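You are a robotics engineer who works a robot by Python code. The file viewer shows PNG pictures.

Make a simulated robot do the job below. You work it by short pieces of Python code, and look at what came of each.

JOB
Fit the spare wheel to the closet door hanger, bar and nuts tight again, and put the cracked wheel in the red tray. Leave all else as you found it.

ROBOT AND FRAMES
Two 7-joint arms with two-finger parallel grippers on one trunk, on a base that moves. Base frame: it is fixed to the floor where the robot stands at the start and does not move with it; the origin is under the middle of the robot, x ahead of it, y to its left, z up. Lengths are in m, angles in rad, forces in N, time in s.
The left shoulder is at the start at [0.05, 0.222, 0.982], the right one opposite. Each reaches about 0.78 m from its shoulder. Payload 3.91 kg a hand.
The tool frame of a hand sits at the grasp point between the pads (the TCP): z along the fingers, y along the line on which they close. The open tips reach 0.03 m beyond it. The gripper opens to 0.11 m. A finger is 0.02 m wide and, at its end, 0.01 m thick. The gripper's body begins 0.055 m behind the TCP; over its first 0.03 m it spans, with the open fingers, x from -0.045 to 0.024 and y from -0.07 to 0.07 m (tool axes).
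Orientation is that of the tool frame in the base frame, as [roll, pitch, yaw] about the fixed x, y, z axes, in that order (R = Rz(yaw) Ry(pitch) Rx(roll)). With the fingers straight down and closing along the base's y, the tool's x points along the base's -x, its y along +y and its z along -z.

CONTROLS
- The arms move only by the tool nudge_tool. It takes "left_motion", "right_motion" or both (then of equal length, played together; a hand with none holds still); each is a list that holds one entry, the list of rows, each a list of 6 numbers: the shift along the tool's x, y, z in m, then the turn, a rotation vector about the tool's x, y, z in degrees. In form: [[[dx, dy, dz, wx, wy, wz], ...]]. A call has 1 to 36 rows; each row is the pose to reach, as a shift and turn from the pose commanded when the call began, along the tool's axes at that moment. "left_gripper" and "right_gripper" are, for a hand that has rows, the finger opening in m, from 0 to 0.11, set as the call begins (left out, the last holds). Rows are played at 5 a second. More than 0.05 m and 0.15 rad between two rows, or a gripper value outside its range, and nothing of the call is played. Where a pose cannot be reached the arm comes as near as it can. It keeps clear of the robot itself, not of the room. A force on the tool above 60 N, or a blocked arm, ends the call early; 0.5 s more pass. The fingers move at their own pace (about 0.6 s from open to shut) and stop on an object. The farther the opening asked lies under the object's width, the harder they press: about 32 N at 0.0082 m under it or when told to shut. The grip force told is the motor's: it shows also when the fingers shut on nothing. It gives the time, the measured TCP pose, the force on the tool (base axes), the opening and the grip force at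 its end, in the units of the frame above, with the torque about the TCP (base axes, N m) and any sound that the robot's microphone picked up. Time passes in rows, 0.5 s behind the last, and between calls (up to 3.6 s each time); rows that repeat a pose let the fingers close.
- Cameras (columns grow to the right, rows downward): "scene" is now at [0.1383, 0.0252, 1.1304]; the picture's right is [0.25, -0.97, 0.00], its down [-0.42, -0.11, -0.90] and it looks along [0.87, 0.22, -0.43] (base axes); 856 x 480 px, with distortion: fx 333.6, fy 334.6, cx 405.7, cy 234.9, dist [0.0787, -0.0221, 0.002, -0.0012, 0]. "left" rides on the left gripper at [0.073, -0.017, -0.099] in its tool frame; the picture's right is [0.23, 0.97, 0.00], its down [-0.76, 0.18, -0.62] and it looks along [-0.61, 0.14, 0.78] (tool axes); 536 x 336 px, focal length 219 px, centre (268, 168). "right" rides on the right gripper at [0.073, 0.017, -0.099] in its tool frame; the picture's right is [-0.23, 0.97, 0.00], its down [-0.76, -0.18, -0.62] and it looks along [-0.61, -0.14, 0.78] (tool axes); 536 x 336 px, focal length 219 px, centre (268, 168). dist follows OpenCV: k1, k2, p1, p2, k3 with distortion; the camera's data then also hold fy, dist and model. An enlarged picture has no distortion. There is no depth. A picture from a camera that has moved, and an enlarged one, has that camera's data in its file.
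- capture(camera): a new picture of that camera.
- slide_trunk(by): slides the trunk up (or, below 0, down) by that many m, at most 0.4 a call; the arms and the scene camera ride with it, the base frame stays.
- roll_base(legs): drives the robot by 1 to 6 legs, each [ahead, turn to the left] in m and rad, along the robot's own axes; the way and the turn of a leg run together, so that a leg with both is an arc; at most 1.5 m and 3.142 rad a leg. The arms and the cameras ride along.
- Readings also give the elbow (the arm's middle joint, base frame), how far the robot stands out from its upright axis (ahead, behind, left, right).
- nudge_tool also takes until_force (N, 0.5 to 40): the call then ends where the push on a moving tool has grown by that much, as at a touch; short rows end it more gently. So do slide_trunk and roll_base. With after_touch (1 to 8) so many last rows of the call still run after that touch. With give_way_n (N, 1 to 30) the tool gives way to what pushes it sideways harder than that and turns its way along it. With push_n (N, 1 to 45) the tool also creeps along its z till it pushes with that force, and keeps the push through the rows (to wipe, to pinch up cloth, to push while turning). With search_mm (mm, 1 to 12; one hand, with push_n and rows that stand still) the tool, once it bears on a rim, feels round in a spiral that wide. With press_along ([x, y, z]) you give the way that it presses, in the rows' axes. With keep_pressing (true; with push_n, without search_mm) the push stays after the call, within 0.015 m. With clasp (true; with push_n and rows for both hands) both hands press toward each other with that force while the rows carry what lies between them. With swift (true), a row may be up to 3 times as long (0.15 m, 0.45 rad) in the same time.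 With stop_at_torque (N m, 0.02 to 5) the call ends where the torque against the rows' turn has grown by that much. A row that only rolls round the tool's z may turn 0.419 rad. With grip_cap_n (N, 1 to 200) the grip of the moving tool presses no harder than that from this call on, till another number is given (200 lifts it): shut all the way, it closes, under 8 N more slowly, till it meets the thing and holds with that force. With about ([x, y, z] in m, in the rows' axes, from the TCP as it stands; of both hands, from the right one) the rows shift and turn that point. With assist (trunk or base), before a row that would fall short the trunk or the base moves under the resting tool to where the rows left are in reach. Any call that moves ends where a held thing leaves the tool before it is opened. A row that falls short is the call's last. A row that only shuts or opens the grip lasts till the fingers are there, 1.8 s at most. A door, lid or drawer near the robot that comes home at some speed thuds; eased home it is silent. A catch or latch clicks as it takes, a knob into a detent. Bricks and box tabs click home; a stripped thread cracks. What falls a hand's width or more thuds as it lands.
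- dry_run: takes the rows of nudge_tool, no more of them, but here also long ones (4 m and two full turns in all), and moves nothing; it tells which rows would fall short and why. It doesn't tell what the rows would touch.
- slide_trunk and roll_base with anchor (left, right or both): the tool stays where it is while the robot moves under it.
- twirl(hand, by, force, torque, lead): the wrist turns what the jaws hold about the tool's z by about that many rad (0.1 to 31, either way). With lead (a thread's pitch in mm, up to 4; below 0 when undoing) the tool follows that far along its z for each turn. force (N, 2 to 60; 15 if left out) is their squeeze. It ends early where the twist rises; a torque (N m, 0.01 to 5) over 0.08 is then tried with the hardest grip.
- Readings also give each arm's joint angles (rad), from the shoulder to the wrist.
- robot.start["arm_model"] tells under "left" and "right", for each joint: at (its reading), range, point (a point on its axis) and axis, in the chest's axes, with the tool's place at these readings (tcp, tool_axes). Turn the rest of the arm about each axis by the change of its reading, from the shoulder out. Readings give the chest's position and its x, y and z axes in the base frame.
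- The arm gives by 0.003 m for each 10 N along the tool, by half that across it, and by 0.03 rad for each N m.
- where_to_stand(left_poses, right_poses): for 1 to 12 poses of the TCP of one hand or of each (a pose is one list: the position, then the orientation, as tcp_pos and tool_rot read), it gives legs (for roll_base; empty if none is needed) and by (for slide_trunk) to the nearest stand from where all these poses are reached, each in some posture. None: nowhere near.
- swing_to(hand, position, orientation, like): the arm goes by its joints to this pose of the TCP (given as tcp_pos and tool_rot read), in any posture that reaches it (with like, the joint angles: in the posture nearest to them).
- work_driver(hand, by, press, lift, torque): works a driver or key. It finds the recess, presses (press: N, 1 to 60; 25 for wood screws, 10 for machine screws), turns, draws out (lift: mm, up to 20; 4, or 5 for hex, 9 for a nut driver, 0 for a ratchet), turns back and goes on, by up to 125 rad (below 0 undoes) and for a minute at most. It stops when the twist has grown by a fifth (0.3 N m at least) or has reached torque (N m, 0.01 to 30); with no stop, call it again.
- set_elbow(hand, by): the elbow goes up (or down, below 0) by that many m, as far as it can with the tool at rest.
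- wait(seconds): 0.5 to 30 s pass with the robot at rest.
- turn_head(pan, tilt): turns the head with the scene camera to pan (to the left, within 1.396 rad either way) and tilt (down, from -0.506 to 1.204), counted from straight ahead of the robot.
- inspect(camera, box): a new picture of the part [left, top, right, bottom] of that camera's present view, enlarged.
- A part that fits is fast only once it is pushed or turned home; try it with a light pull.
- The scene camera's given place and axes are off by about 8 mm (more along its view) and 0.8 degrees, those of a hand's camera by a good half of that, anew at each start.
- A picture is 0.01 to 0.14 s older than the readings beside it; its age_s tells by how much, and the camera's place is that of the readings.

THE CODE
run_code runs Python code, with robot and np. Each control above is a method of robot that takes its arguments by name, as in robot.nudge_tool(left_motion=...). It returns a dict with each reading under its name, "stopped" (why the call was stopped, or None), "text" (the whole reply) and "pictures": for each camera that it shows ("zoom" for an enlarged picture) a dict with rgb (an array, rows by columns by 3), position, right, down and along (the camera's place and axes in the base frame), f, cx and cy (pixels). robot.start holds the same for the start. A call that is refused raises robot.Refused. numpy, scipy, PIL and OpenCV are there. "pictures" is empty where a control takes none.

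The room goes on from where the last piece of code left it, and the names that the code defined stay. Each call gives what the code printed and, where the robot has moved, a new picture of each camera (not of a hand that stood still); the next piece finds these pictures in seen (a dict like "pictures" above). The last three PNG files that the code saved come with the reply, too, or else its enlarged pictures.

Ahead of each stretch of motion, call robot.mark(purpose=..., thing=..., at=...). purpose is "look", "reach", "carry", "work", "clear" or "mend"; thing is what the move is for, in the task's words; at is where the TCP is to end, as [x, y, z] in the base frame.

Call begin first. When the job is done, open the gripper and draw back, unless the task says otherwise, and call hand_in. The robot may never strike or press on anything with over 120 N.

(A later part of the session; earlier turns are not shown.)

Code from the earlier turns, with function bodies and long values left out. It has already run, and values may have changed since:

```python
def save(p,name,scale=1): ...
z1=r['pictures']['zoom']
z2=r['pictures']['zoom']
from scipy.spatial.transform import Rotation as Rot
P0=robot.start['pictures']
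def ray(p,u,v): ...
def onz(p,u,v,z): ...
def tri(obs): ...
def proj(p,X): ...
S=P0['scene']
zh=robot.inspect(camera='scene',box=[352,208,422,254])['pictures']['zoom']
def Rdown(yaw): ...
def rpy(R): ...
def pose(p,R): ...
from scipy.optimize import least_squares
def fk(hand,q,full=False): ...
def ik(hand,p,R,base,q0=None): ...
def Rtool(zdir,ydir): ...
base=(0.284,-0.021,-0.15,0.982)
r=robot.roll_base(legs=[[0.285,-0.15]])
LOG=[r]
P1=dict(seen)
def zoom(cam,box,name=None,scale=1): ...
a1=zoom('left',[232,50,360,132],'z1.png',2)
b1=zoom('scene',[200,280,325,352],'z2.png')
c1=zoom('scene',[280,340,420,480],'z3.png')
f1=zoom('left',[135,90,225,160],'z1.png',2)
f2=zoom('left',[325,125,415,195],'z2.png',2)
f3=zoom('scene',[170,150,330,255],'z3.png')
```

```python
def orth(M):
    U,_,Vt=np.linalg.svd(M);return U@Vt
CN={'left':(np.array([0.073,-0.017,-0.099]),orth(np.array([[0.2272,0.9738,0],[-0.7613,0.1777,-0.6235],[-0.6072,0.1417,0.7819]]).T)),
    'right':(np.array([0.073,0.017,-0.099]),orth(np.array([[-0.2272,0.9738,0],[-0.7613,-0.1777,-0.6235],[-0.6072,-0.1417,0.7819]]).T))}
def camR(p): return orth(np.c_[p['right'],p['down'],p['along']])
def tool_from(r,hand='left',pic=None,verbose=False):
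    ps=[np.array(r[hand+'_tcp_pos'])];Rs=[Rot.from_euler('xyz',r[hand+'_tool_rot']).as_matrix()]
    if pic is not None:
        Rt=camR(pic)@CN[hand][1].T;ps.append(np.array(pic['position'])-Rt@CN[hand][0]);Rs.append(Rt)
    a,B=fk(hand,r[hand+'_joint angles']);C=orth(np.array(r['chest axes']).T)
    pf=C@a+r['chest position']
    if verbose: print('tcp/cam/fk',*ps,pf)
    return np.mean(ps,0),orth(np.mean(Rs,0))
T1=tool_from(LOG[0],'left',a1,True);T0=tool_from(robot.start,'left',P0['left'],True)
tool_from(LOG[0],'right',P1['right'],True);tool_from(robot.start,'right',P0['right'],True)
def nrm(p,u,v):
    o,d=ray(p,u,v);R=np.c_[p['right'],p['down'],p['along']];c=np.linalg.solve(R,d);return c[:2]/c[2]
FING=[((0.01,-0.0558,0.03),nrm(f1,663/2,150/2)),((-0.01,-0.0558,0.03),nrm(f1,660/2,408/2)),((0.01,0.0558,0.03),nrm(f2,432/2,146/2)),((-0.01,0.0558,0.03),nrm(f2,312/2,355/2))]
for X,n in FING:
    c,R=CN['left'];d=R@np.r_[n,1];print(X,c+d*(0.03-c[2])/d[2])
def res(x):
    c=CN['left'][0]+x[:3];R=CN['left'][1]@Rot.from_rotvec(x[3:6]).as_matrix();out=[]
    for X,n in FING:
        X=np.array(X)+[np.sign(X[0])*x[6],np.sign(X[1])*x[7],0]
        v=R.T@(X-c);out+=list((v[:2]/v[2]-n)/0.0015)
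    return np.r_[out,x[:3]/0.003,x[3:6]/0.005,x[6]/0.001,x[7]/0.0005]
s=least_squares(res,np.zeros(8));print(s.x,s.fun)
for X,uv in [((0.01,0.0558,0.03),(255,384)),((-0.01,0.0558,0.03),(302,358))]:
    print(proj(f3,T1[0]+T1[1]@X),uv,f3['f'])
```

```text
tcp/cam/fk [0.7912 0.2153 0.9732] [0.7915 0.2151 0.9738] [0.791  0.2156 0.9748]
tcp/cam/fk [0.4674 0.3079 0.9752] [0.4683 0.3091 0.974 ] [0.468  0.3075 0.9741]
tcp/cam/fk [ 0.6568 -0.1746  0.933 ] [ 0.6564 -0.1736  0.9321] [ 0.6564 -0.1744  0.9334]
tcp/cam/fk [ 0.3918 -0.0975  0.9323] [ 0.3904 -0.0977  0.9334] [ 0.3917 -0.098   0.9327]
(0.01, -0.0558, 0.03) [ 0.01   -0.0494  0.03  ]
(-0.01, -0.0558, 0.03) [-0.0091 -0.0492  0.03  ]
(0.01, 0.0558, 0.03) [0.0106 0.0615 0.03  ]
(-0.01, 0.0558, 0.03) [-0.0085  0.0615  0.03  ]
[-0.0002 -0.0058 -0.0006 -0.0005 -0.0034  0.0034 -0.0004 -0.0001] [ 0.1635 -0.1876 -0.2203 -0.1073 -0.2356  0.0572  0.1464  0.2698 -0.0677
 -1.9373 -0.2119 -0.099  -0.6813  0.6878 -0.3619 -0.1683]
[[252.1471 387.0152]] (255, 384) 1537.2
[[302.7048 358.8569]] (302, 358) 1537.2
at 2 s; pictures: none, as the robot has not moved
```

```python
VIEWS={};OBS=[];FOBS=[]
def addview(name,cam,p,T=None):
    if cam=='scene': VIEWS[name]=(cam,np.array(p['position']),camR(p))
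    else: VIEWS[name]=(cam,T[0]+T[1]@CN[cam][0],T[1]@CN[cam][1])
def addobs(view,p,d,scale=1,sig=1.0):
    for k,(u,v) in d.items(): OBS.append((view,k,nrm(p,u/scale,v/scale),sig/p['f']))
addview('s0','scene',S);addview('s1','scene',b1);addview('l1','left',a1,T1)
addobs('s0',zh,dict(Ln=(301,104.5),Rn=(610.5,120.5),pR=(737,234),fL=(120,288),fR=(685,320)),1,2)
addobs('s0',z2,dict(sp=(406.5,229)));addobs('s1',c1,dict(sp=(432.5,191.5)))
addobs('s1',b1,dict(Ln=(311.5,93),Rn=(612.5,91.5),pR=(766,160),fL=(83,334),fR=(653,333)),1,1.5)
addobs('l1',a1,dict(Ln=(749,552),Rn=(278,560),pR=(140,587),fL=(975,62),fR=(81,80)),2,0.7)
SF=[('s1','l1',(0.01,0.0558,0.03),nrm(f3,255,384)),('s1','l1',(-0.01,0.0558,0.03),nrm(f3,302,358))]
PTS={};SAMEZ=[('Ln','Rn'),('fL','fR')]
def BA(verbose=True):
    global CAL,VP
    names=sorted({o[1] for o in OBS});vn=list(VIEWS)
    x0=np.zeros(14+6*len(vn)+3*len(names))
    for i,n in enumerate(names): x0[14+6*len(vn)+3*i:][:3]=PTS.get(n,[0.8,0.2,0.8])
    def unpack(x):
        cal={'left':x[:6],'scene':x[6:12]};vp={};tp={}
        for i,n in enumerate(vn):
            cam,c,R=VIEWS[n];e=x[14+6*i:20+6*i];dR=Rot.from_rotvec(e[3:]).as_matrix()
            R=dR@R;c=c+e[:3]
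            if cam!='scene':
                Rt=R@CN[cam][1].T;tp[n]=(c-Rt@CN[cam][0],Rt)
            vp[n]=(c+R@cal[cam][:3],R@Rot.from_rotvec(cal[cam][3:]).as_matrix())
        P=dict(zip(names,x[14+6*len(vn):].reshape(-1,3)));return cal,vp,tp,P
    def f(x):
        cal,vp,tp,P=unpack(x);out=[]
        for v,k,n,s in OBS:
            c,R=vp[v];w=R.T@(P[k]-c);out+=list((w[:2]/w[2]-n)/s)
        c=CN['left'][0]+CN['left'][1]@x[:3];R=CN['left'][1]@Rot.from_rotvec(x[3:6]).as_matrix()
        fx=lambda X:np.array(X)+[np.sign(X[0])*x[12],np.sign(X[1])*x[13],0]
        for X,n in FING:
            w=R.T@(fx(X)-c);out+=list((w[:2]/w[2]-n)/0.0015)
        for v,t,X,n in SF:
            c,R=vp[v];w=R.T@(tp[t][0]+tp[t][1]@fx(X)-c);out+=list((w[:2]/w[2]-n)/0.0008)
        for a,b in SAMEZ: out.append((P[a][2]-P[b][2])/0.0002)
        e=x[14:14+6*len(vn)].reshape(-1,6)
        return np.r_[out,x[:3]/0.004,x[3:6]/0.006,x[6:9]/0.007,x[9:12]/0.01,x[12]/0.001,x[13]/0.0005,e[:,:3].ravel()/0.0004,e[:,3:].ravel()/0.0007]
    s=least_squares(f,x0,x_scale=0.001);cal,VP,tp,P=unpack(s.x);PTS.update(P);CAL=cal
    cov=np.linalg.inv(s.jac.T@s.jac);sd=np.sqrt(np.diag(cov))
    if verbose:
        print('cal',cal,s.x[12:14],'cost',s.cost,'maxres',np.abs(s.fun).max(),np.abs(s.fun).argmax());print('sd',sd[:12])
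        for i,n in enumerate(names):print(n,P[n],sd[14+6*len(vn)+3*i:][:3])
    return tp
BA();d=PTS['Ln']-PTS['Rn'];print(np.linalg.norm(d),np.arctan2(-d[0],d[1]))
def fix(p,cam,T=None,view=None):
    q=dict(p)
    if view: c,R=VP[view]
    else:
        if T is None: c,R=np.array(p['position']),camR(p)
        else: c,R=T[0]+T[1]@CN[cam][0],T[1]@CN[cam][1]
        c=c+R@CAL[cam][:3];R=R@Rot.from_rotvec(CAL[cam][3:]).as_matrix()
    q.update(position=c,right=R[:,0],down=R[:,1],along=R[:,2]);return q
A=fix(a1,'left',view='l1');zn=PTS['Rn'][2]
for nm,vs in (('Rn',[(278,636),(321,626),(352,597),(362,558),(350,518),(318,490),(275,480),(233,492),(195,560)]),('Ln',[(741,628),(785,617),(820,588),(835,548),(827,509),(799,481),(757,471),(713,483),(662,556)])):
    for u,v in vs:
        d=onz(A,u/2,v/2,zn)-PTS[nm];print(nm,round(np.hypot(*d[:2]),4),round(np.degrees(np.arctan2(d[1],d[0]))%30,1),end='; ')
    print()
```

```text
cal {'left': array([-0.0049, -0.0013, -0.0019, -0.0065, -0.0084,  0.0019]), 'scene': array([ 0.003 ,  0.0001, -0.0023, -0.0074, -0.0038,  0.0115])} [-0.0003  0.0001] cost 5.764520051845566 maxres 1.3937118852300534 52
sd [0.0007 0.0007 0.0009 0.0045 0.004  0.0019 0.002  0.0022 0.0018 0.0037
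 0.0029 0.0028]
Ln [0.8327 0.2793 0.8199] [0.0011 0.0009 0.0012]
Rn [0.8397 0.2078 0.8199] [0.0011 0.0007 0.0012]
fL [0.7665 0.2986 0.8027] [0.0009 0.0008 0.0011]
fR [0.7782 0.176  0.8026] [0.001  0.0007 0.0011]
pR [0.8655 0.1842 0.782 ] [0.0014 0.0008 0.0015]
sp [0.6884 0.0759 0.7944] [0.0014 0.0009 0.0013]
0.07190622984472747 0.09677353650655382
Rn 0.0131 3.8; Rn 0.0131 4.9; Rn 0.013 5.8; Rn 0.0129 5.9; Rn 0.0129 6.6; Rn 0.0129 6.2; Rn 0.0129 5.8; Rn 0.0129 5.3; Rn 0.0127 4.6; 
Ln 0.013 7.7; Ln 0.0132 8.0; Ln 0.0133 7.6; Ln 0.013 7.4; Ln 0.0127 7.9; Ln 0.0128 8.1; Ln 0.013 8.0; Ln 0.0132 6.8; Ln 0.0132 7.3;
at 2 s; pictures: none, as the robot has not moved
```

```python
B=fix(b1,'scene',view='s1');H=fix(zh,'scene',view='s0')
print('bar near-R top',tri([(A,204/2,479/2),(B,660,155),(H,658,191)]))
print('bar near-R bottom',tri([(A,204/2,459/2),(B,666,182),(H,658,221)]))
print('bar near-L bottom',tri([(A,806/2,447/2),(B,268,185),(H,248,198)]))
print('bar near-L top',tri([(A,817/2,466/2),(B,260,158),(H,246,168)]))
print('flange bottom R',tri([(A,97/2,38/2),(B,668,416),(H,686,418)]))
print('crack bottom',tri([(B,597,250),(H,583,287)]),'crack top',tri([(A,285/2,434/2),(B,609,195),(H,600,228)]))
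print('Rn bottom vertex',tri([(A,275/2,453/2),(B,583,157)]))
print('bar far',onz(A,450/2,565/2,0.808),onz(A,450/2,474/2,0.808))
```

```text
bar near-R top (array([0.8335, 0.1955, 0.8065]), [np.float64(5.3742052052264905e-05), np.float64(0.00027804673229039765), np.float64(0.00027019830279991153)])
bar near-R bottom (array([0.8334, 0.1952, 0.7989]), [np.float64(0.0001214712818375241), np.float64(3.8719385583946025e-05), np.float64(0.0001041532713737583)])
bar near-L bottom (array([0.8239, 0.2903, 0.799 ]), [np.float64(7.222551106302229e-05), np.float64(0.00018471331074927083), np.float64(0.00014039638160809085)])
bar near-L top (array([0.8237, 0.2903, 0.8069]), [np.float64(9.689559550947909e-05), np.float64(8.662423527513584e-05), np.float64(3.9302184008786965e-05)])
flange bottom R (array([0.7778, 0.1758, 0.7795]), [np.float64(0.00024638063085313436), np.float64(0.00012314154070135446), np.float64(0.0001466186988814234)])
crack bottom (array([0.8241, 0.2107, 0.785 ]), [np.float64(4.382738229004778e-05), np.float64(4.382738229011469e-05)]) crack top (array([0.8287, 0.2077, 0.7979]), [np.float64(5.8133235938190664e-05), np.float64(7.596374687404356e-05), np.float64(4.735964387074378e-05)])
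Rn bottom vertex (array([0.8239, 0.2075, 0.8138]), [np.float64(0.0017672131823023988), np.float64(0.0017672131823024784)])
bar far [0.8442 0.2355 0.808 ] [0.8289 0.2336 0.808 ]
at 2 s; pictures: none, as the robot has not moved
```

```python
from scipy.spatial.transform import Slerp
CMD={'left':[np.array([0.7912,0.2153,0.974]),Rdown(-0.1462)],'right':[np.array([0.6565,-0.1742,0.9328]),Rdown(-0.1465)]}
def rows_of(hand,poses):
    p0,R0=CMD[hand]
    return [[float(a) for a in np.r_[R0.T@(p-p0),np.degrees(Rot.from_matrix(R0.T@R).as_rotvec())]] for p,R in poses]
def path(hand,wps,R=None,step=0.03,rstep=0.11,rad=0.02,rot_span=(0,1),nmin=2):
    p0,R0=CMD[hand];R=R0 if R is None else R
    W=[p0]+[np.array(w,float) for w in wps];pts=[W[0]]
    for i in range(1,len(W)-1):
        a,b,c=W[i-1:i+2];ra=min(rad,0.5*np.linalg.norm(a-b));rc=min(rad,0.5*np.linalg.norm(c-b))
        A_=b+(a-b)/np.linalg.norm(a-b)*ra;C_=b+(c-b)/np.linalg.norm(c-b)*rc
        pts+=[(1-t)**2*A_+2*t*(1-t)*b+t*t*C_ for t in np.linspace(0,1,9)]
    pts=np.array(pts+[W[-1]]);s=np.r_[0,np.cumsum(np.linalg.norm(np.diff(pts,axis=0),axis=1)+1e-9)]
    rv=Rot.from_matrix(R0.T@R).as_rotvec()
    n=int(max(nmin,np.ceil(1.5*s[-1]/step),np.ceil(1.5*np.linalg.norm(rv)/rstep/(rot_span[1]-rot_span[0]))));n=min(n,36)
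    out=[]
    for t in np.arange(1,n+1)/n:
        u=3*t*t-2*t**3;w=np.clip((u-rot_span[0])/(rot_span[1]-rot_span[0]),0,1)
        out.append((np.array([np.interp(u*s[-1],s,pts[:,k]) for k in range(3)]),R0@Rot.from_rotvec(rv*w).as_matrix()))
    return out
def yaw_of(R): return np.arctan2(-R[0,1],R[1,1])
def brief(r,hand='left'):
    R=Rot.from_euler('xyz',r[hand+'_tool_rot']).as_matrix()
    print(hand,'t',r['time_s'],'stopped',r['stopped'],'pos',r[hand+'_tcp_pos'],'cmd',CMD[hand][0],'yaw',round(np.degrees(yaw_of(R)),1),'z',R[:,2],'F',r[hand+'_ft_force'],'T',r[hand+'_wrist_torque'],'open',r[hand+'_opening'],'grip',r[hand+'_finger_force'],'q',r[hand+'_joint angles'],'chest z',r['chest position'][2])
    known=('time_s','left_','right_','trunk travel','robot x','stands out','chest ','head pan')
    for l in r['text'].splitlines():
        if not l.startswith(known) or 'mean' in l: print('   >',l)
def play(hand,poses,grip=None,**kw):
    a={hand+'_motion':[rows_of(hand,poses)]}
    if grip is not None:a[hand+'_gripper']=grip
    r=robot.nudge_tool(**a,**kw);LOG.append(r)
    if r['stopped'] is None and 'push_n' not in kw and 'give_way_n' not in kw: CMD[hand]=[poses[-1][0].copy(),poses[-1][1].copy()]
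    else: CMD[hand]=list(tool_from(r,hand,r['pictures'].get(hand)))
    brief(r,hand);return r
def go(hand,wps,R=None,grip=None,pk={},**kw): return play(hand,path(hand,wps,R,**pk),grip,**kw)
def mark(p,t,at): robot.mark(purpose=p,thing=t,at=[round(float(a),4) for a in at])
Rn=PTS['Rn']
mark('reach','right nut',[Rn[0],Rn[1],0.8393])
r=go('left',[[Rn[0],Rn[1],0.895],[Rn[0],Rn[1],0.862]],Rdown(np.radians(-9.5)),grip=0.04)
print(list(r['pictures']))
a2=zoom('left',[190,70,370,183],'z1.png',2);T2=tool_from(r,'left',a2,True)
b2=zoom('scene',[215,255,340,327],'z2.png')
```

```text
left t 3.8 stopped None pos [0.841, 0.2093, 0.8619] cmd [0.8397 0.2078 0.862 ] yaw -9.4 z [-0.0011 -0.0004 -1.    ] F [0.0, 0.2, 0.3] T [0.01, 0.0, -0.01] open 0.04 grip 0.0 q [1.705, 0.848, -1.55, 1.361, 1.635, -1.71, 0.499] chest z 0.9838
   > left joints allow a turn about the tool's z of: [3.491, -2.443]
[]
tcp/cam/fk [0.841  0.2093 0.8619] [0.8409 0.2094 0.8628] [0.8409 0.2082 0.8632]
at 4 s; pictures: scene, left, z1.png, z2.png
```

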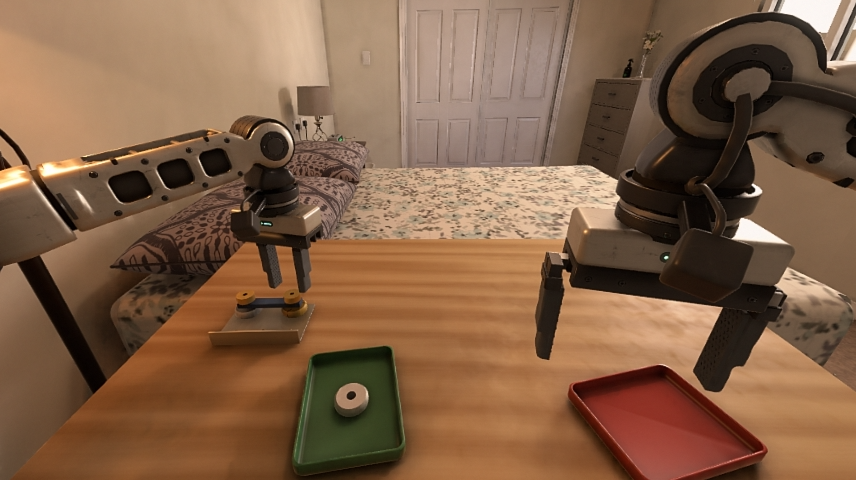

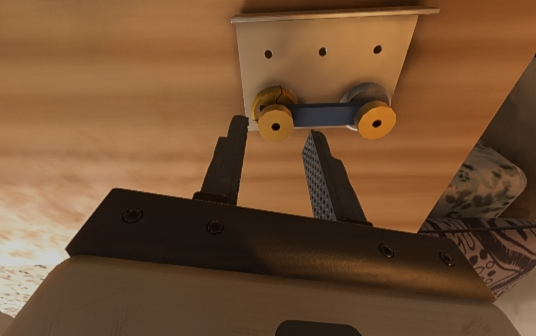

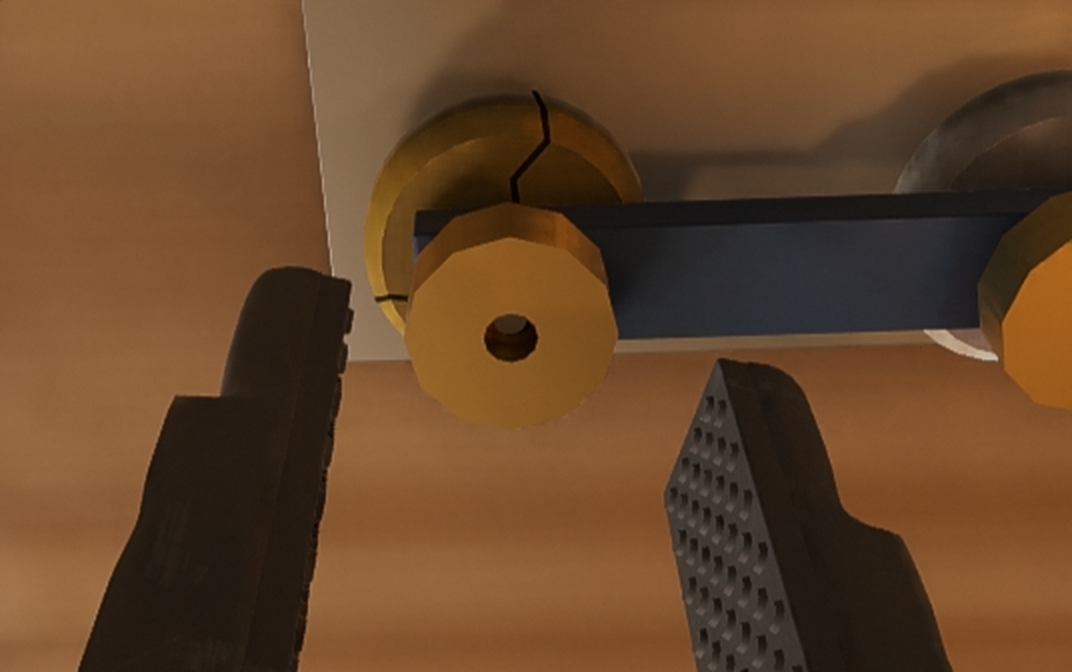

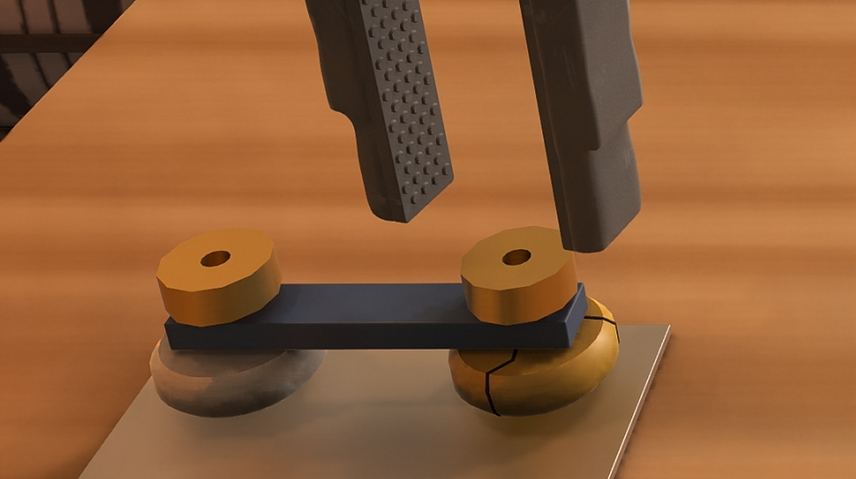

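```python
addview('l2','left',a2,T2);addview('s2','scene',b2)
addobs('l2',a2,dict(Rn=(511,338),bRt=(414,238),bRb=(417,210),ck=(512.5,182)),2,0.7)
addobs('l1',a1,dict(bRt=(204,479),bRb=(204,459),ck=(285,434)),2,0.7)
addobs('s1',b1,dict(bRt=(660,155),bRb=(666,182),ck=(609,195)),1,1.5)
addobs('s2',b2,dict(Rn=(516.5,257),Ln=(215.5,258.5),pR=(670,325),ck=(513,360)),1,1.5)
addobs('l2',seen['left'],dict(Ln=(377,124),fR=(231,18),fL=(439,10)),1,1.0)
FING+=[((0.01,0.0208,0.03),nrm(a2,720/2,357/2)),((-0.01,0.0208,0.03),nrm(a2,663/2,495/2)),((0.01,-0.0208,0.03),nrm(a2,351/2,279/2))]
SF+=[('s2','l2',(0.01,0.0208,0.03),nrm(b2,406,224)),('s2','l2',(-0.01,0.0208,0.03),nrm(b2,454,180))]
tp=BA();print(tp['l2'][0],PTS['Rn']-tp['l2'][0])
```

```text
cal {'left': array([-0.0051, -0.0016, -0.0018, -0.0087, -0.0067,  0.0022]), 'scene': array([ 0.0023,  0.0008, -0.0015, -0.0058, -0.004 ,  0.0121])} [-0.0003  0.0001] cost 11.48438923451473 maxres 1.45234272984189 95
sd [0.0005 0.0005 0.0006 0.0031 0.0027 0.0017 0.0018 0.002  0.0014 0.0031
 0.0027 0.0025]
Ln [0.8331 0.28   0.8203] [0.0006 0.0005 0.0007]
Rn [0.84   0.2084 0.8203] [0.0005 0.0004 0.0007]
bRb [0.8336 0.196  0.7994] [0.0006 0.0004 0.0009]
bRt [0.8337 0.1961 0.8073] [0.0006 0.0004 0.0009]
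ck [0.8293 0.2084 0.7982] [0.0006 0.0004 0.0008]
fL [0.7669 0.2992 0.803 ] [0.0005 0.0005 0.0007]
fR [0.7787 0.1767 0.803 ] [0.0005 0.0004 0.0007]
pR [0.8659 0.185  0.7824] [0.0008 0.0005 0.0009]
sp [0.689  0.0768 0.7943] [0.0012 0.0007 0.0011]
[0.8408 0.209  0.8622] [-0.0008 -0.0006 -0.0419]
at 4 s; pictures: none, as the robot has not moved
```

```python
CMD['left'][0]=tp['l2'][0].copy();Rn=PTS['Rn'].copy();Ln=PTS['Ln'].copy()
ZN=0.8398
r=go('left',[[Rn[0],Rn[1],ZN]])
def hold(hand,n=1): return [(CMD[hand][0].copy(),CMD[hand][1].copy())]*n
r=play('left',hold('left',1),grip=0.0)
a3=zoom('left',[200,80,380,193],'z1.png',2);T3=tool_from(r,'left',a3,True)
mark('work','right nut',CMD['left'][0])
r=play('left',[(CMD['left'][0],Rdown(np.radians(-9.5+a))) for a in (2,4,6,8,10)])
a4=zoom('left',[200,80,380,193],'z2.png',2)
b3=zoom('scene',[200,280,325,352],'z3.png')
```

```text
left t 4.6 stopped None pos [0.8404, 0.2083, 0.8404] cmd [0.84   0.2084 0.8398] yaw -9.4 z [-0.0031 -0.0001 -1.    ] F [1.1, 0.7, -0.5] T [0.0, -0.02, 0.0] open 0.04 grip 0.1 q [1.662, 0.855, -1.555, 1.375, 1.614, -1.667, 0.506] chest z 0.9838
   > left joints allow a turn about the tool's z of: [3.491, -2.443]
left t 5.2 stopped None pos [0.8404, 0.2084, 0.8405] cmd [0.84   0.2084 0.8398] yaw -9.4 z [-0.0031 -0.0001 -1.    ] F [0.6, 0.1, -0.5] T [0.09, -0.02, 0.0] open 0.0246 grip 32.1 q [1.662, 0.855, -1.557, 1.377, 1.614, -1.667, 0.506] chest z 0.9838
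   > left_mean force: [0.18, 0.15, 0.13]
   > right_mean force: [0.11, 0.31, -0.38]
   > left joints allow a turn about the tool's z of: [3.491, -2.443]
tcp/cam/fk [0.8404 0.2084 0.8405] [0.8418 0.2082 0.8402] [0.841  0.2078 0.8407]
left t 6.6 stopped None pos [0.8399, 0.2084, 0.8405] cmd [0.84   0.2084 0.8398] yaw 0.4 z [-0.004   0.0006 -1.    ] F [-0.7, 0.6, -0.7] T [-0.03, 0.0, -0.02] open 0.0246 grip 32.5 q [1.663, 0.857, -1.566, 1.381, 1.618, -1.66, 0.679] chest z 0.9857
   > left joints allow a turn about the tool's z of: [3.665, -2.269]
at 7 s; pictures: scene, left, z1.png, z2.png, z3.png
```

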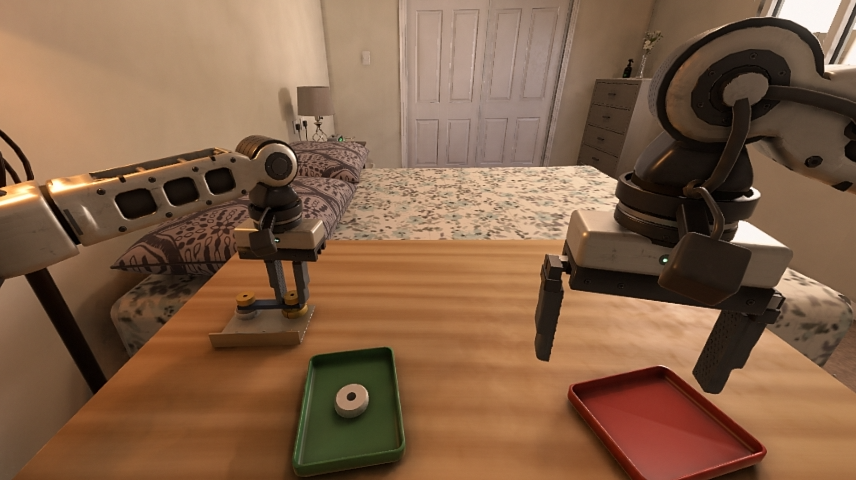

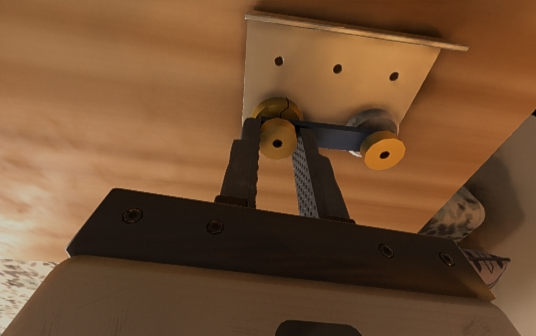

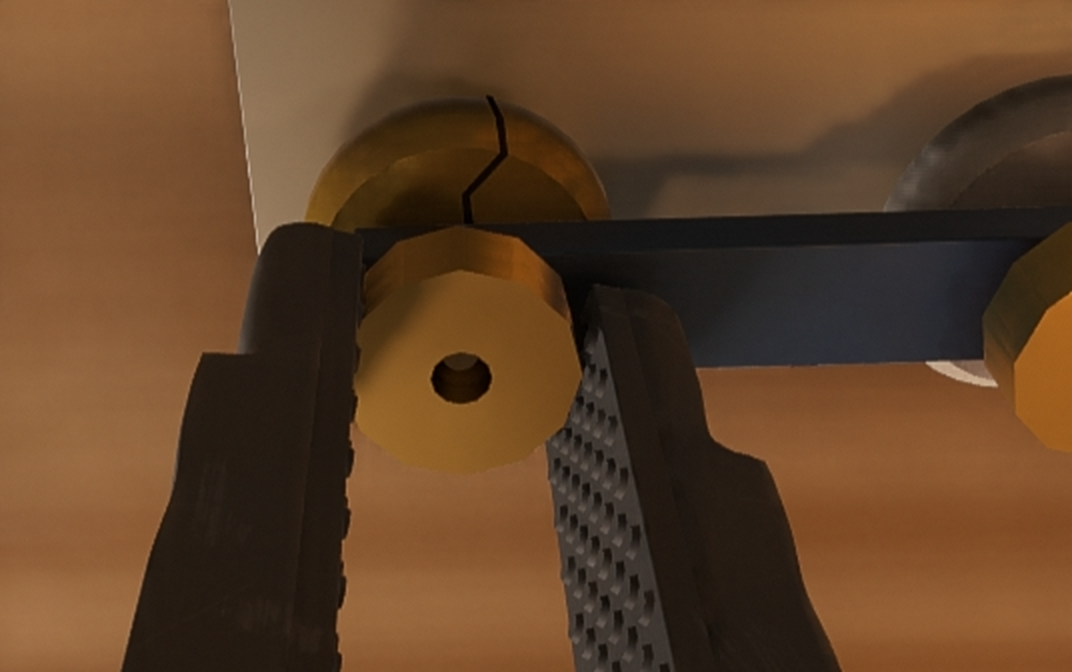

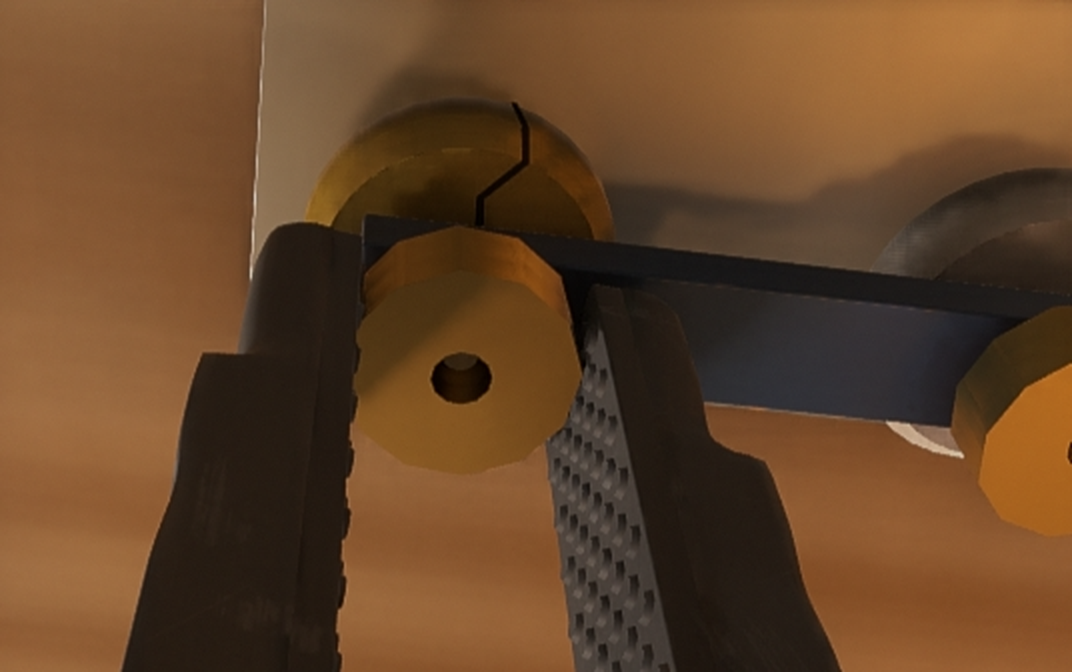

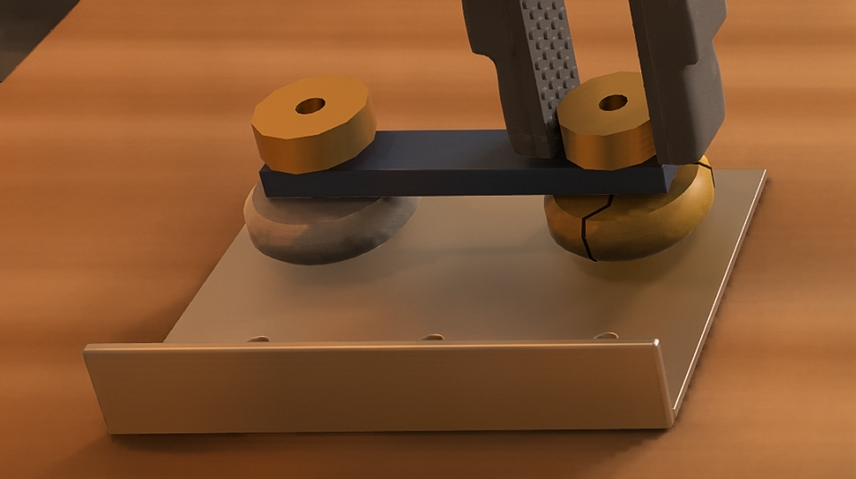

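```python
def intool(p,u,v,z,hand='left'):
    c=CN[hand][0]+CN[hand][1]@CAL[hand][:3];R=CN[hand][1]@Rot.from_rotvec(CAL[hand][3:]).as_matrix()
    d=R@np.r_[nrm(p,u,v),1];return c+d*(z-c[2])/d[2]
print('nut in tool',intool(a4,461/2,378/2,0.0202))
def twirl(**kw):
    r=robot.twirl(hand='left',**kw);LOG.append(r)
    p=robot.capture(camera='left')['pictures']['left']
    CMD['left']=list(tool_from(r,'left',p,True));brief(r);return r
r=twirl(by=-6.28,lead=-1.5,force=15)
a5=zoom('left',[200,80,380,193],'z2.png',2);T5=tool_from(r,'left',a5)
b5=zoom('scene',[200,280,325,352],'z3.png')
```

```text
nut in tool [ 0.0004 -0.0001  0.0202]
tcp/cam/fk [0.8379 0.2076 0.8429] [0.839  0.2072 0.8429] [0.8383 0.2067 0.8436]
left t 23.5 stopped None pos [0.8379, 0.2076, 0.8429] cmd [0.8385 0.2074 0.8429] yaw 0.6 z [-0.0019 -0.0066 -1.    ] F [0.0, 0.0, 0.1] T [0.0, 0.0, 0.01] open 0.0389 grip 0.2 q [1.389, 0.819, -1.117, 1.389, 1.393, -1.855, 0.674] chest z 0.9856
   > left_mean force: [-0.37, -0.5, -1.8]
   > right_mean force: [0.18, -0.12, -0.15]
   > fingers rolled: -6.283
   > strokes: 4
at 24 s; pictures: scene, left, z2.png, z3.png
```

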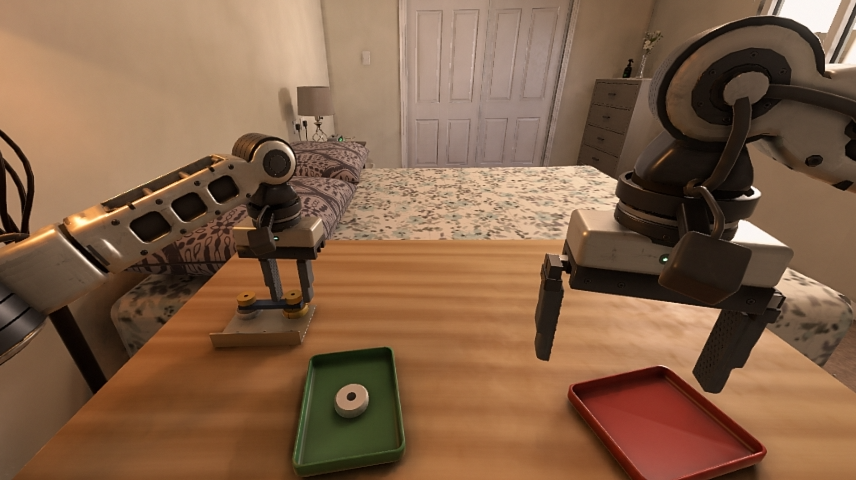

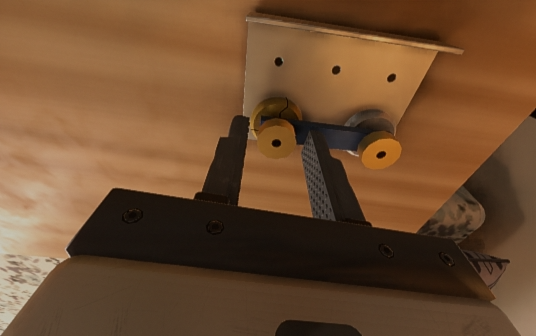

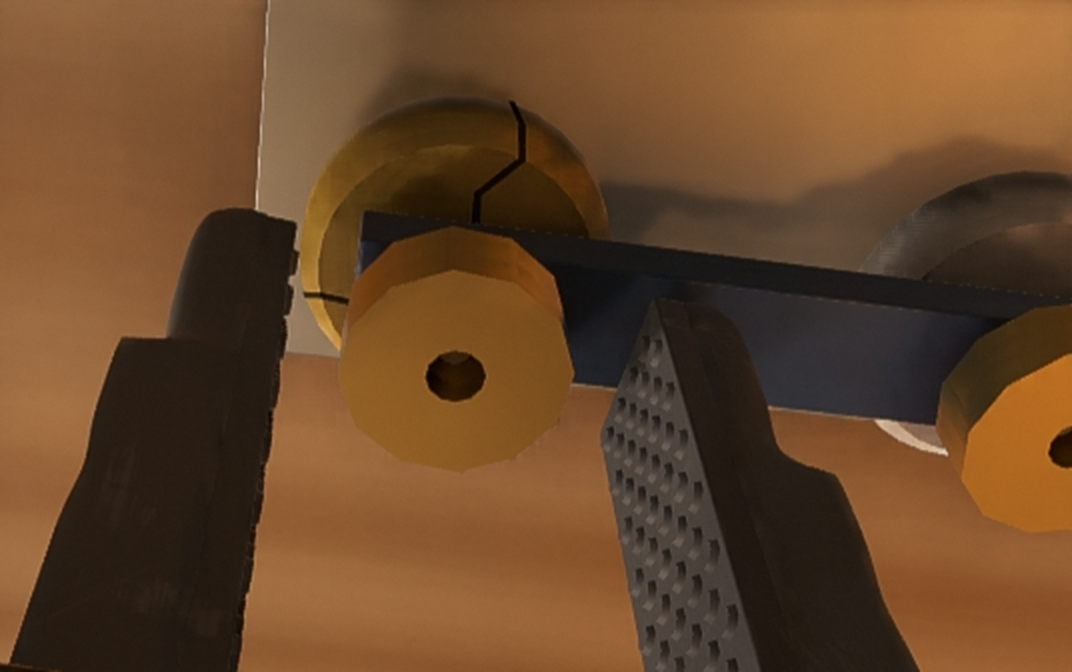

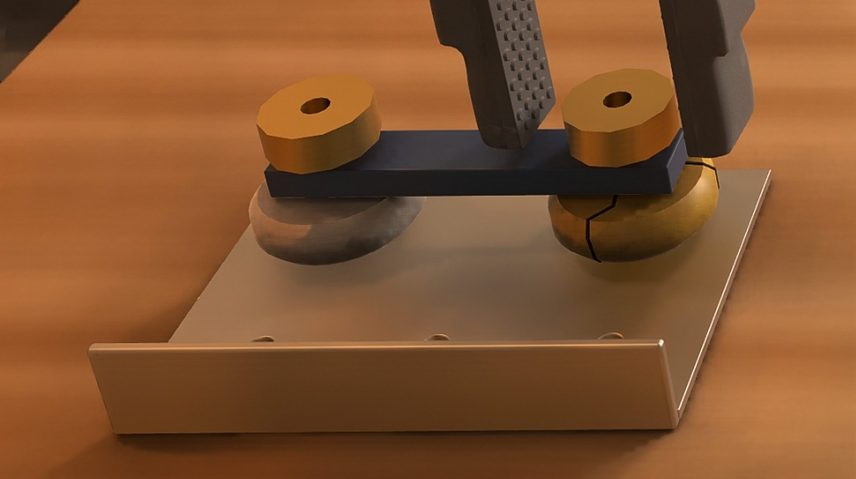

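```python
r=twirl(by=-31,lead=-1.0,force=15)
a5=zoom('left',[200,80,380,193],'z2.png',2);T5=tool_from(r,'left',a5)
b5=zoom('scene',[200,280,325,352],'z3.png')
```

```text
tcp/cam/fk [0.8389 0.2066 0.8512] [0.8401 0.2078 0.8513] [0.8391 0.2069 0.8518]
left t 69.8 stopped it has come off its thread and is still held pos [0.8389, 0.2066, 0.8512] cmd [0.8395 0.2072 0.8512] yaw 111.1 z [-0.0021 -0.0073 -1.    ] F [-1.0, -0.7, -1.3] T [0.0, -0.01, 0.03] open 0.0248 grip 12.5 q [1.292, 0.763, -0.916, 1.379, 1.272, -1.967, 2.574] chest z 0.9859
   > fingers rolled: -20.769
   > strokes: 8
   > stopped: it has come off its thread and is still held
at 70 s; pictures: scene, left, z2.png, z3.png
```

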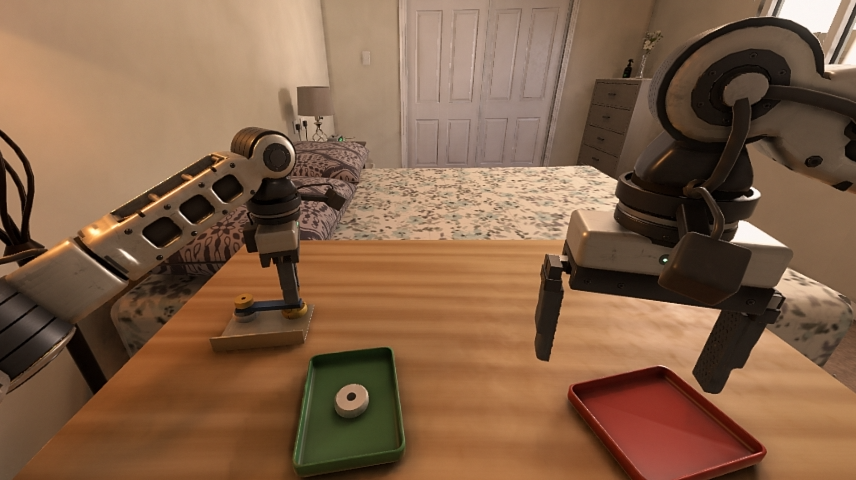

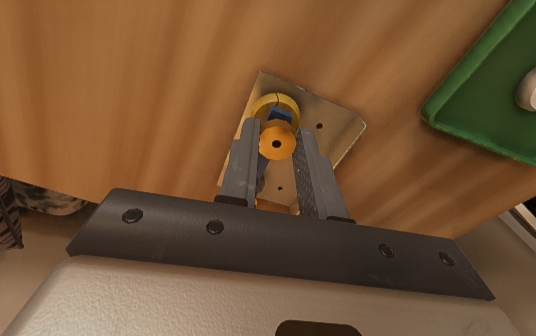

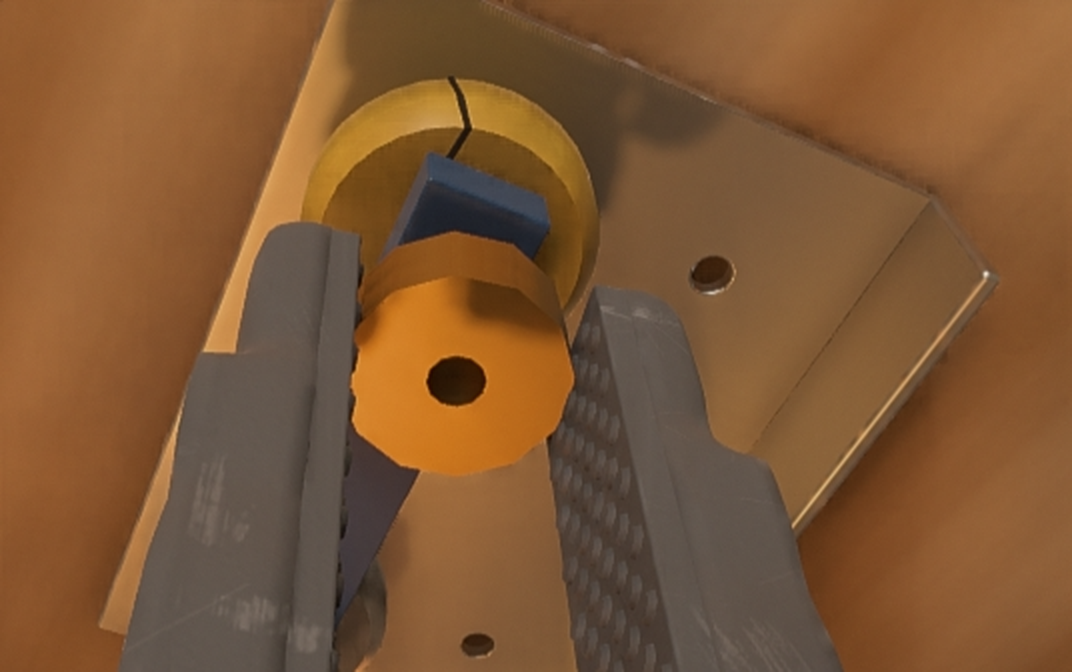

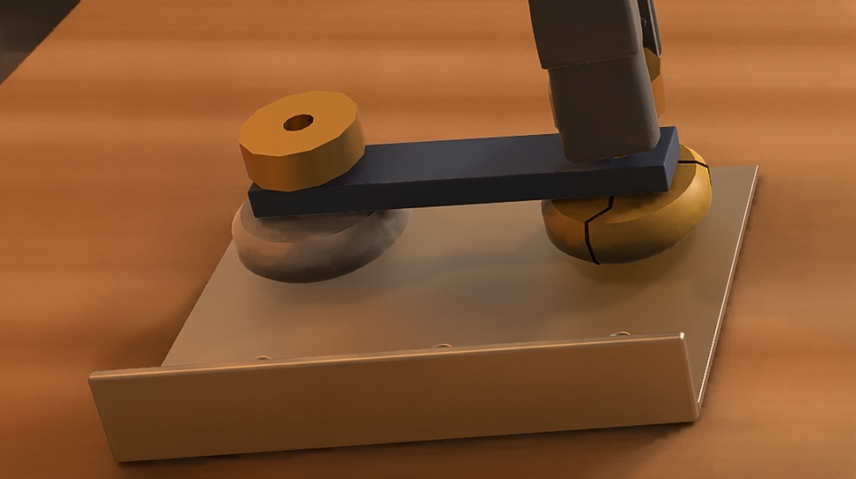

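```python
N1=np.array([0.715,0.205]);N2=np.array([0.705,0.275])
p=CMD['left'][0].copy()
mark('carry','right nut',[*N1,0.813])
r=go('left',[[p[0],p[1],0.875],[*N1,0.865],[*N1,0.819]],Rdown(0),pk=dict(rstep=0.14,rot_span=(0.05,0.95),rad=0.025))
r=play('left',[(np.array([*N1,z]),Rdown(0)) for z in np.arange(0.818,0.8085,-0.001)],until_force=2)
a6=zoom('left',[200,80,380,193],'z2.png',2);T6=tool_from(r,'left',a6,True)
b6=zoom('scene',[200,280,325,352],'z3.png')
def zat(cam,X,w,name=None,scale=1,ref=None):
    p=robot.capture(camera=cam)['pictures'][cam];u,v=proj(fix(p,cam) if cam in CAL else p,X)[0]
    Hh,W=p['rgb'].shape[:2];h=w*Hh/W
    l=np.clip(u-w/2,0,W-w);t=np.clip(v-h/2,0,Hh-h)
    return zoom(cam,[l,t,l+w,t+h],name,scale)
c6=zat('scene',[*N1,0.79],120,'z1.png')
```

```text
left t 75.0 stopped None pos [0.7148, 0.2062, 0.8186] cmd [0.715 0.205 0.819] yaw 0.3 z [-0.002  -0.0006 -1.    ] F [0.2, -0.6, -0.9] T [0.0, -0.03, 0.01] open 0.0243 grip 30.9 q [1.363, 1.145, -1.246, 2.0, 1.55, -1.73, 0.991] chest z 0.9856
   > left joints allow a turn about the tool's z of: [3.84, -1.92]
left t 76.9 stopped stopped in row 7 (left hand): the force on the tool changed by as much as was asked; the commanded pose now lies on the row's line, as far along as the tool got pos [0.714, 0.2067, 0.8144] cmd [0.714  0.2067 0.8144] yaw 0.3 z [-0.002  -0.0006 -1.    ] F [-0.5, -0.3, 1.3] T [0.02, 0.02, 0.0] open 0.0243 grip 30.9 q [1.354, 1.147, -1.248, 2.004, 1.543, -1.721, 0.991] chest z 0.9855
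   > left joints allow a turn about the tool's z of: [3.84, -1.92]
   > stopped in row 7 (left hand): the force on the tool changed by as much as was asked; the commanded pose now lies on the row's line, as far along as the tool got
tcp/cam/fk [0.714  0.2067 0.8144] [0.7148 0.2074 0.8145] [0.7137 0.2056 0.8142]
at 77 s; pictures: scene, left, z2.png, z3.png, z1.png
```

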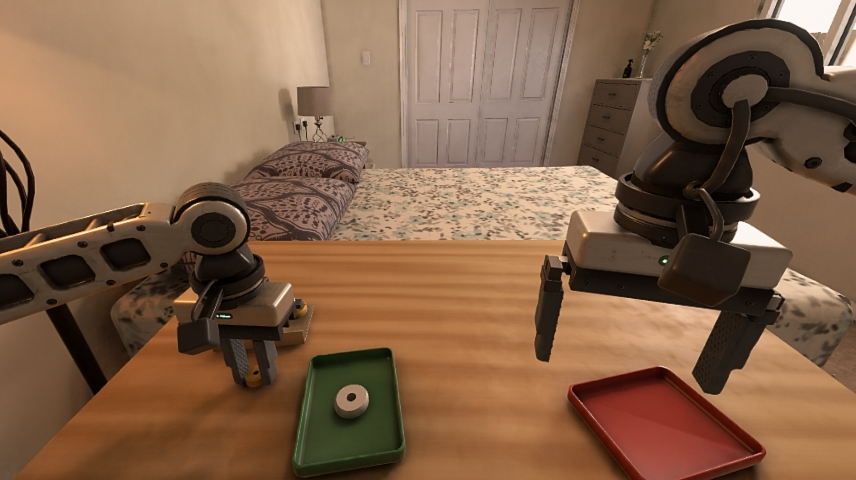

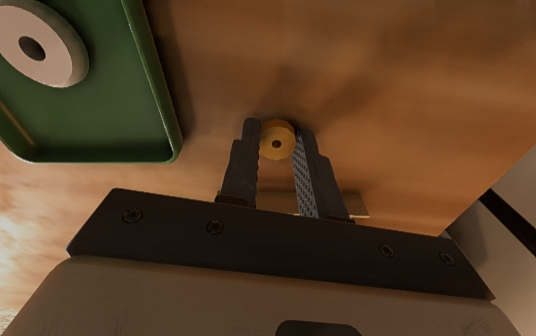

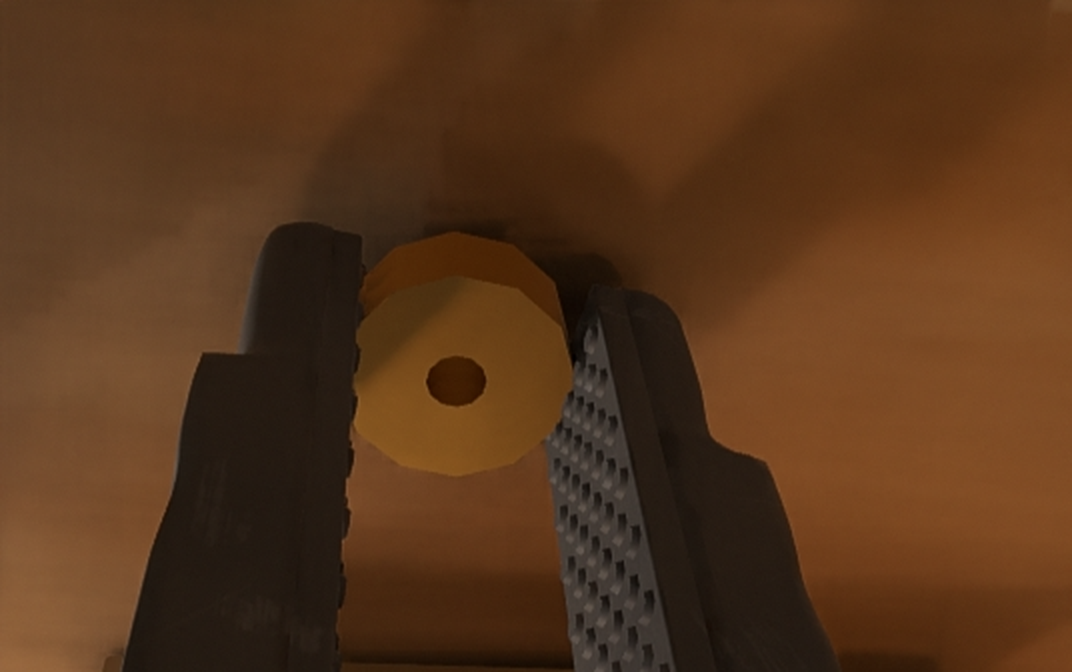

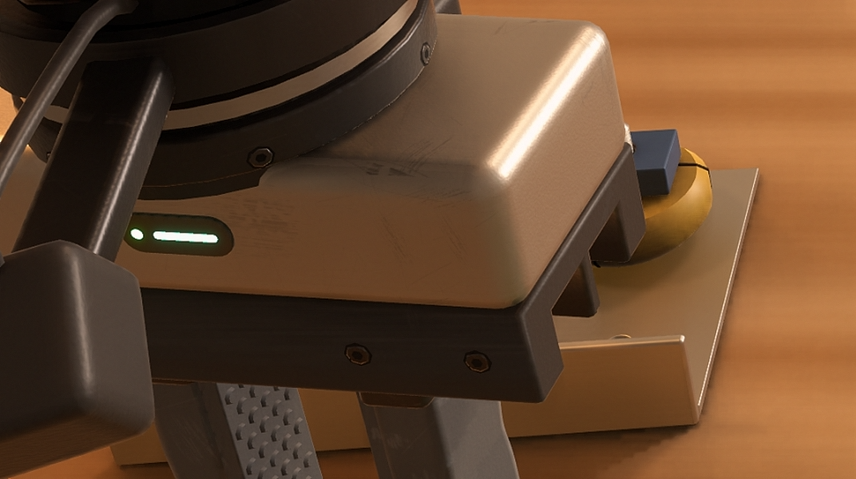

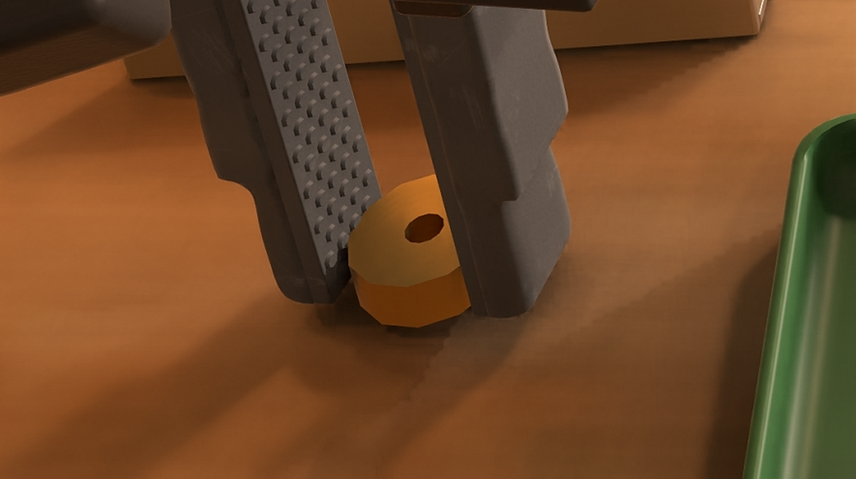

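```python
NUT1=dict(T=T6,t=intool(a6,456/2,381/2,0.0215));print(NUT1)
Ln=onz(fix(b5,'scene'),298.5,122.5,0.8203);fl=onz(fix(b5,'scene'),89,378,0.803);fr=onz(fix(b5,'scene'),683,337,0.803)
hy=np.degrees(np.arctan2(-(fl-fr)[0],(fl-fr)[1]));print(Ln,hy)
yawL=-7.3+(hy-5.5)
mark('clear','right nut',[*N1,0.86])
r=play('left',hold('left'),grip=0.04)
p=CMD['left'][0].copy()
mark('reach','left nut',[Ln[0],Ln[1],ZN])
r=go('left',[[p[0],p[1],0.866],[Ln[0],Ln[1],0.872],[Ln[0],Ln[1],0.857]],Rdown(np.radians(yawL)))
a7=zoom('left',[200,80,380,193],'z2.png',2);T7=tool_from(r,'left',a7,True)
b7=zoom('scene',[200,270,325,342],'z3.png')
```

```text
{'T': (array([0.7144, 0.207 , 0.8145]), array([[-1.    , -0.0046, -0.0023],
       [-0.0046,  1.    , -0.0007],
       [ 0.0023, -0.0007, -1.    ]])), 't': array([-0.0009, -0.0003,  0.0215])}
[0.8258 0.2789 0.8203] 10.965963673741111
left t 77.4 stopped None pos [0.714, 0.2066, 0.8144] cmd [0.714  0.2067 0.8144] yaw 0.3 z [-0.002  -0.0006 -1.    ] F [0.1, 0.4, 0.6] T [-0.01, -0.01, -0.02] open 0.0403 grip 0.1 q [1.354, 1.147, -1.248, 2.004, 1.543, -1.721, 0.991] chest z 0.9855
   > left_mean force: [0.12, -0.09, 0.54]
   > right_mean force: [-0.09, 0.39, -0.15]
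   > left joints allow a turn about the tool's z of: [3.84, -1.92]
left t 79.8 stopped None pos [0.8263, 0.2783, 0.858] cmd [0.8258 0.2789 0.857 ] yaw -1.8 z [ 0.0012  0.0066 -1.    ] F [0.7, -0.9, -1.1] T [0.0, -0.01, 0.02] open 0.0403 grip 0.1 q [1.464, 0.991, -1.203, 1.407, 1.461, -1.838, 0.506] chest z 0.9856
   > left joints allow a turn about the tool's z of: [3.491, -2.443]
tcp/cam/fk [0.8263 0.2783 0.858 ] [0.8281 0.2775 0.8566] [0.8261 0.2773 0.8569]
at 80 s; pictures: scene, left, z2.png, z3.png
```

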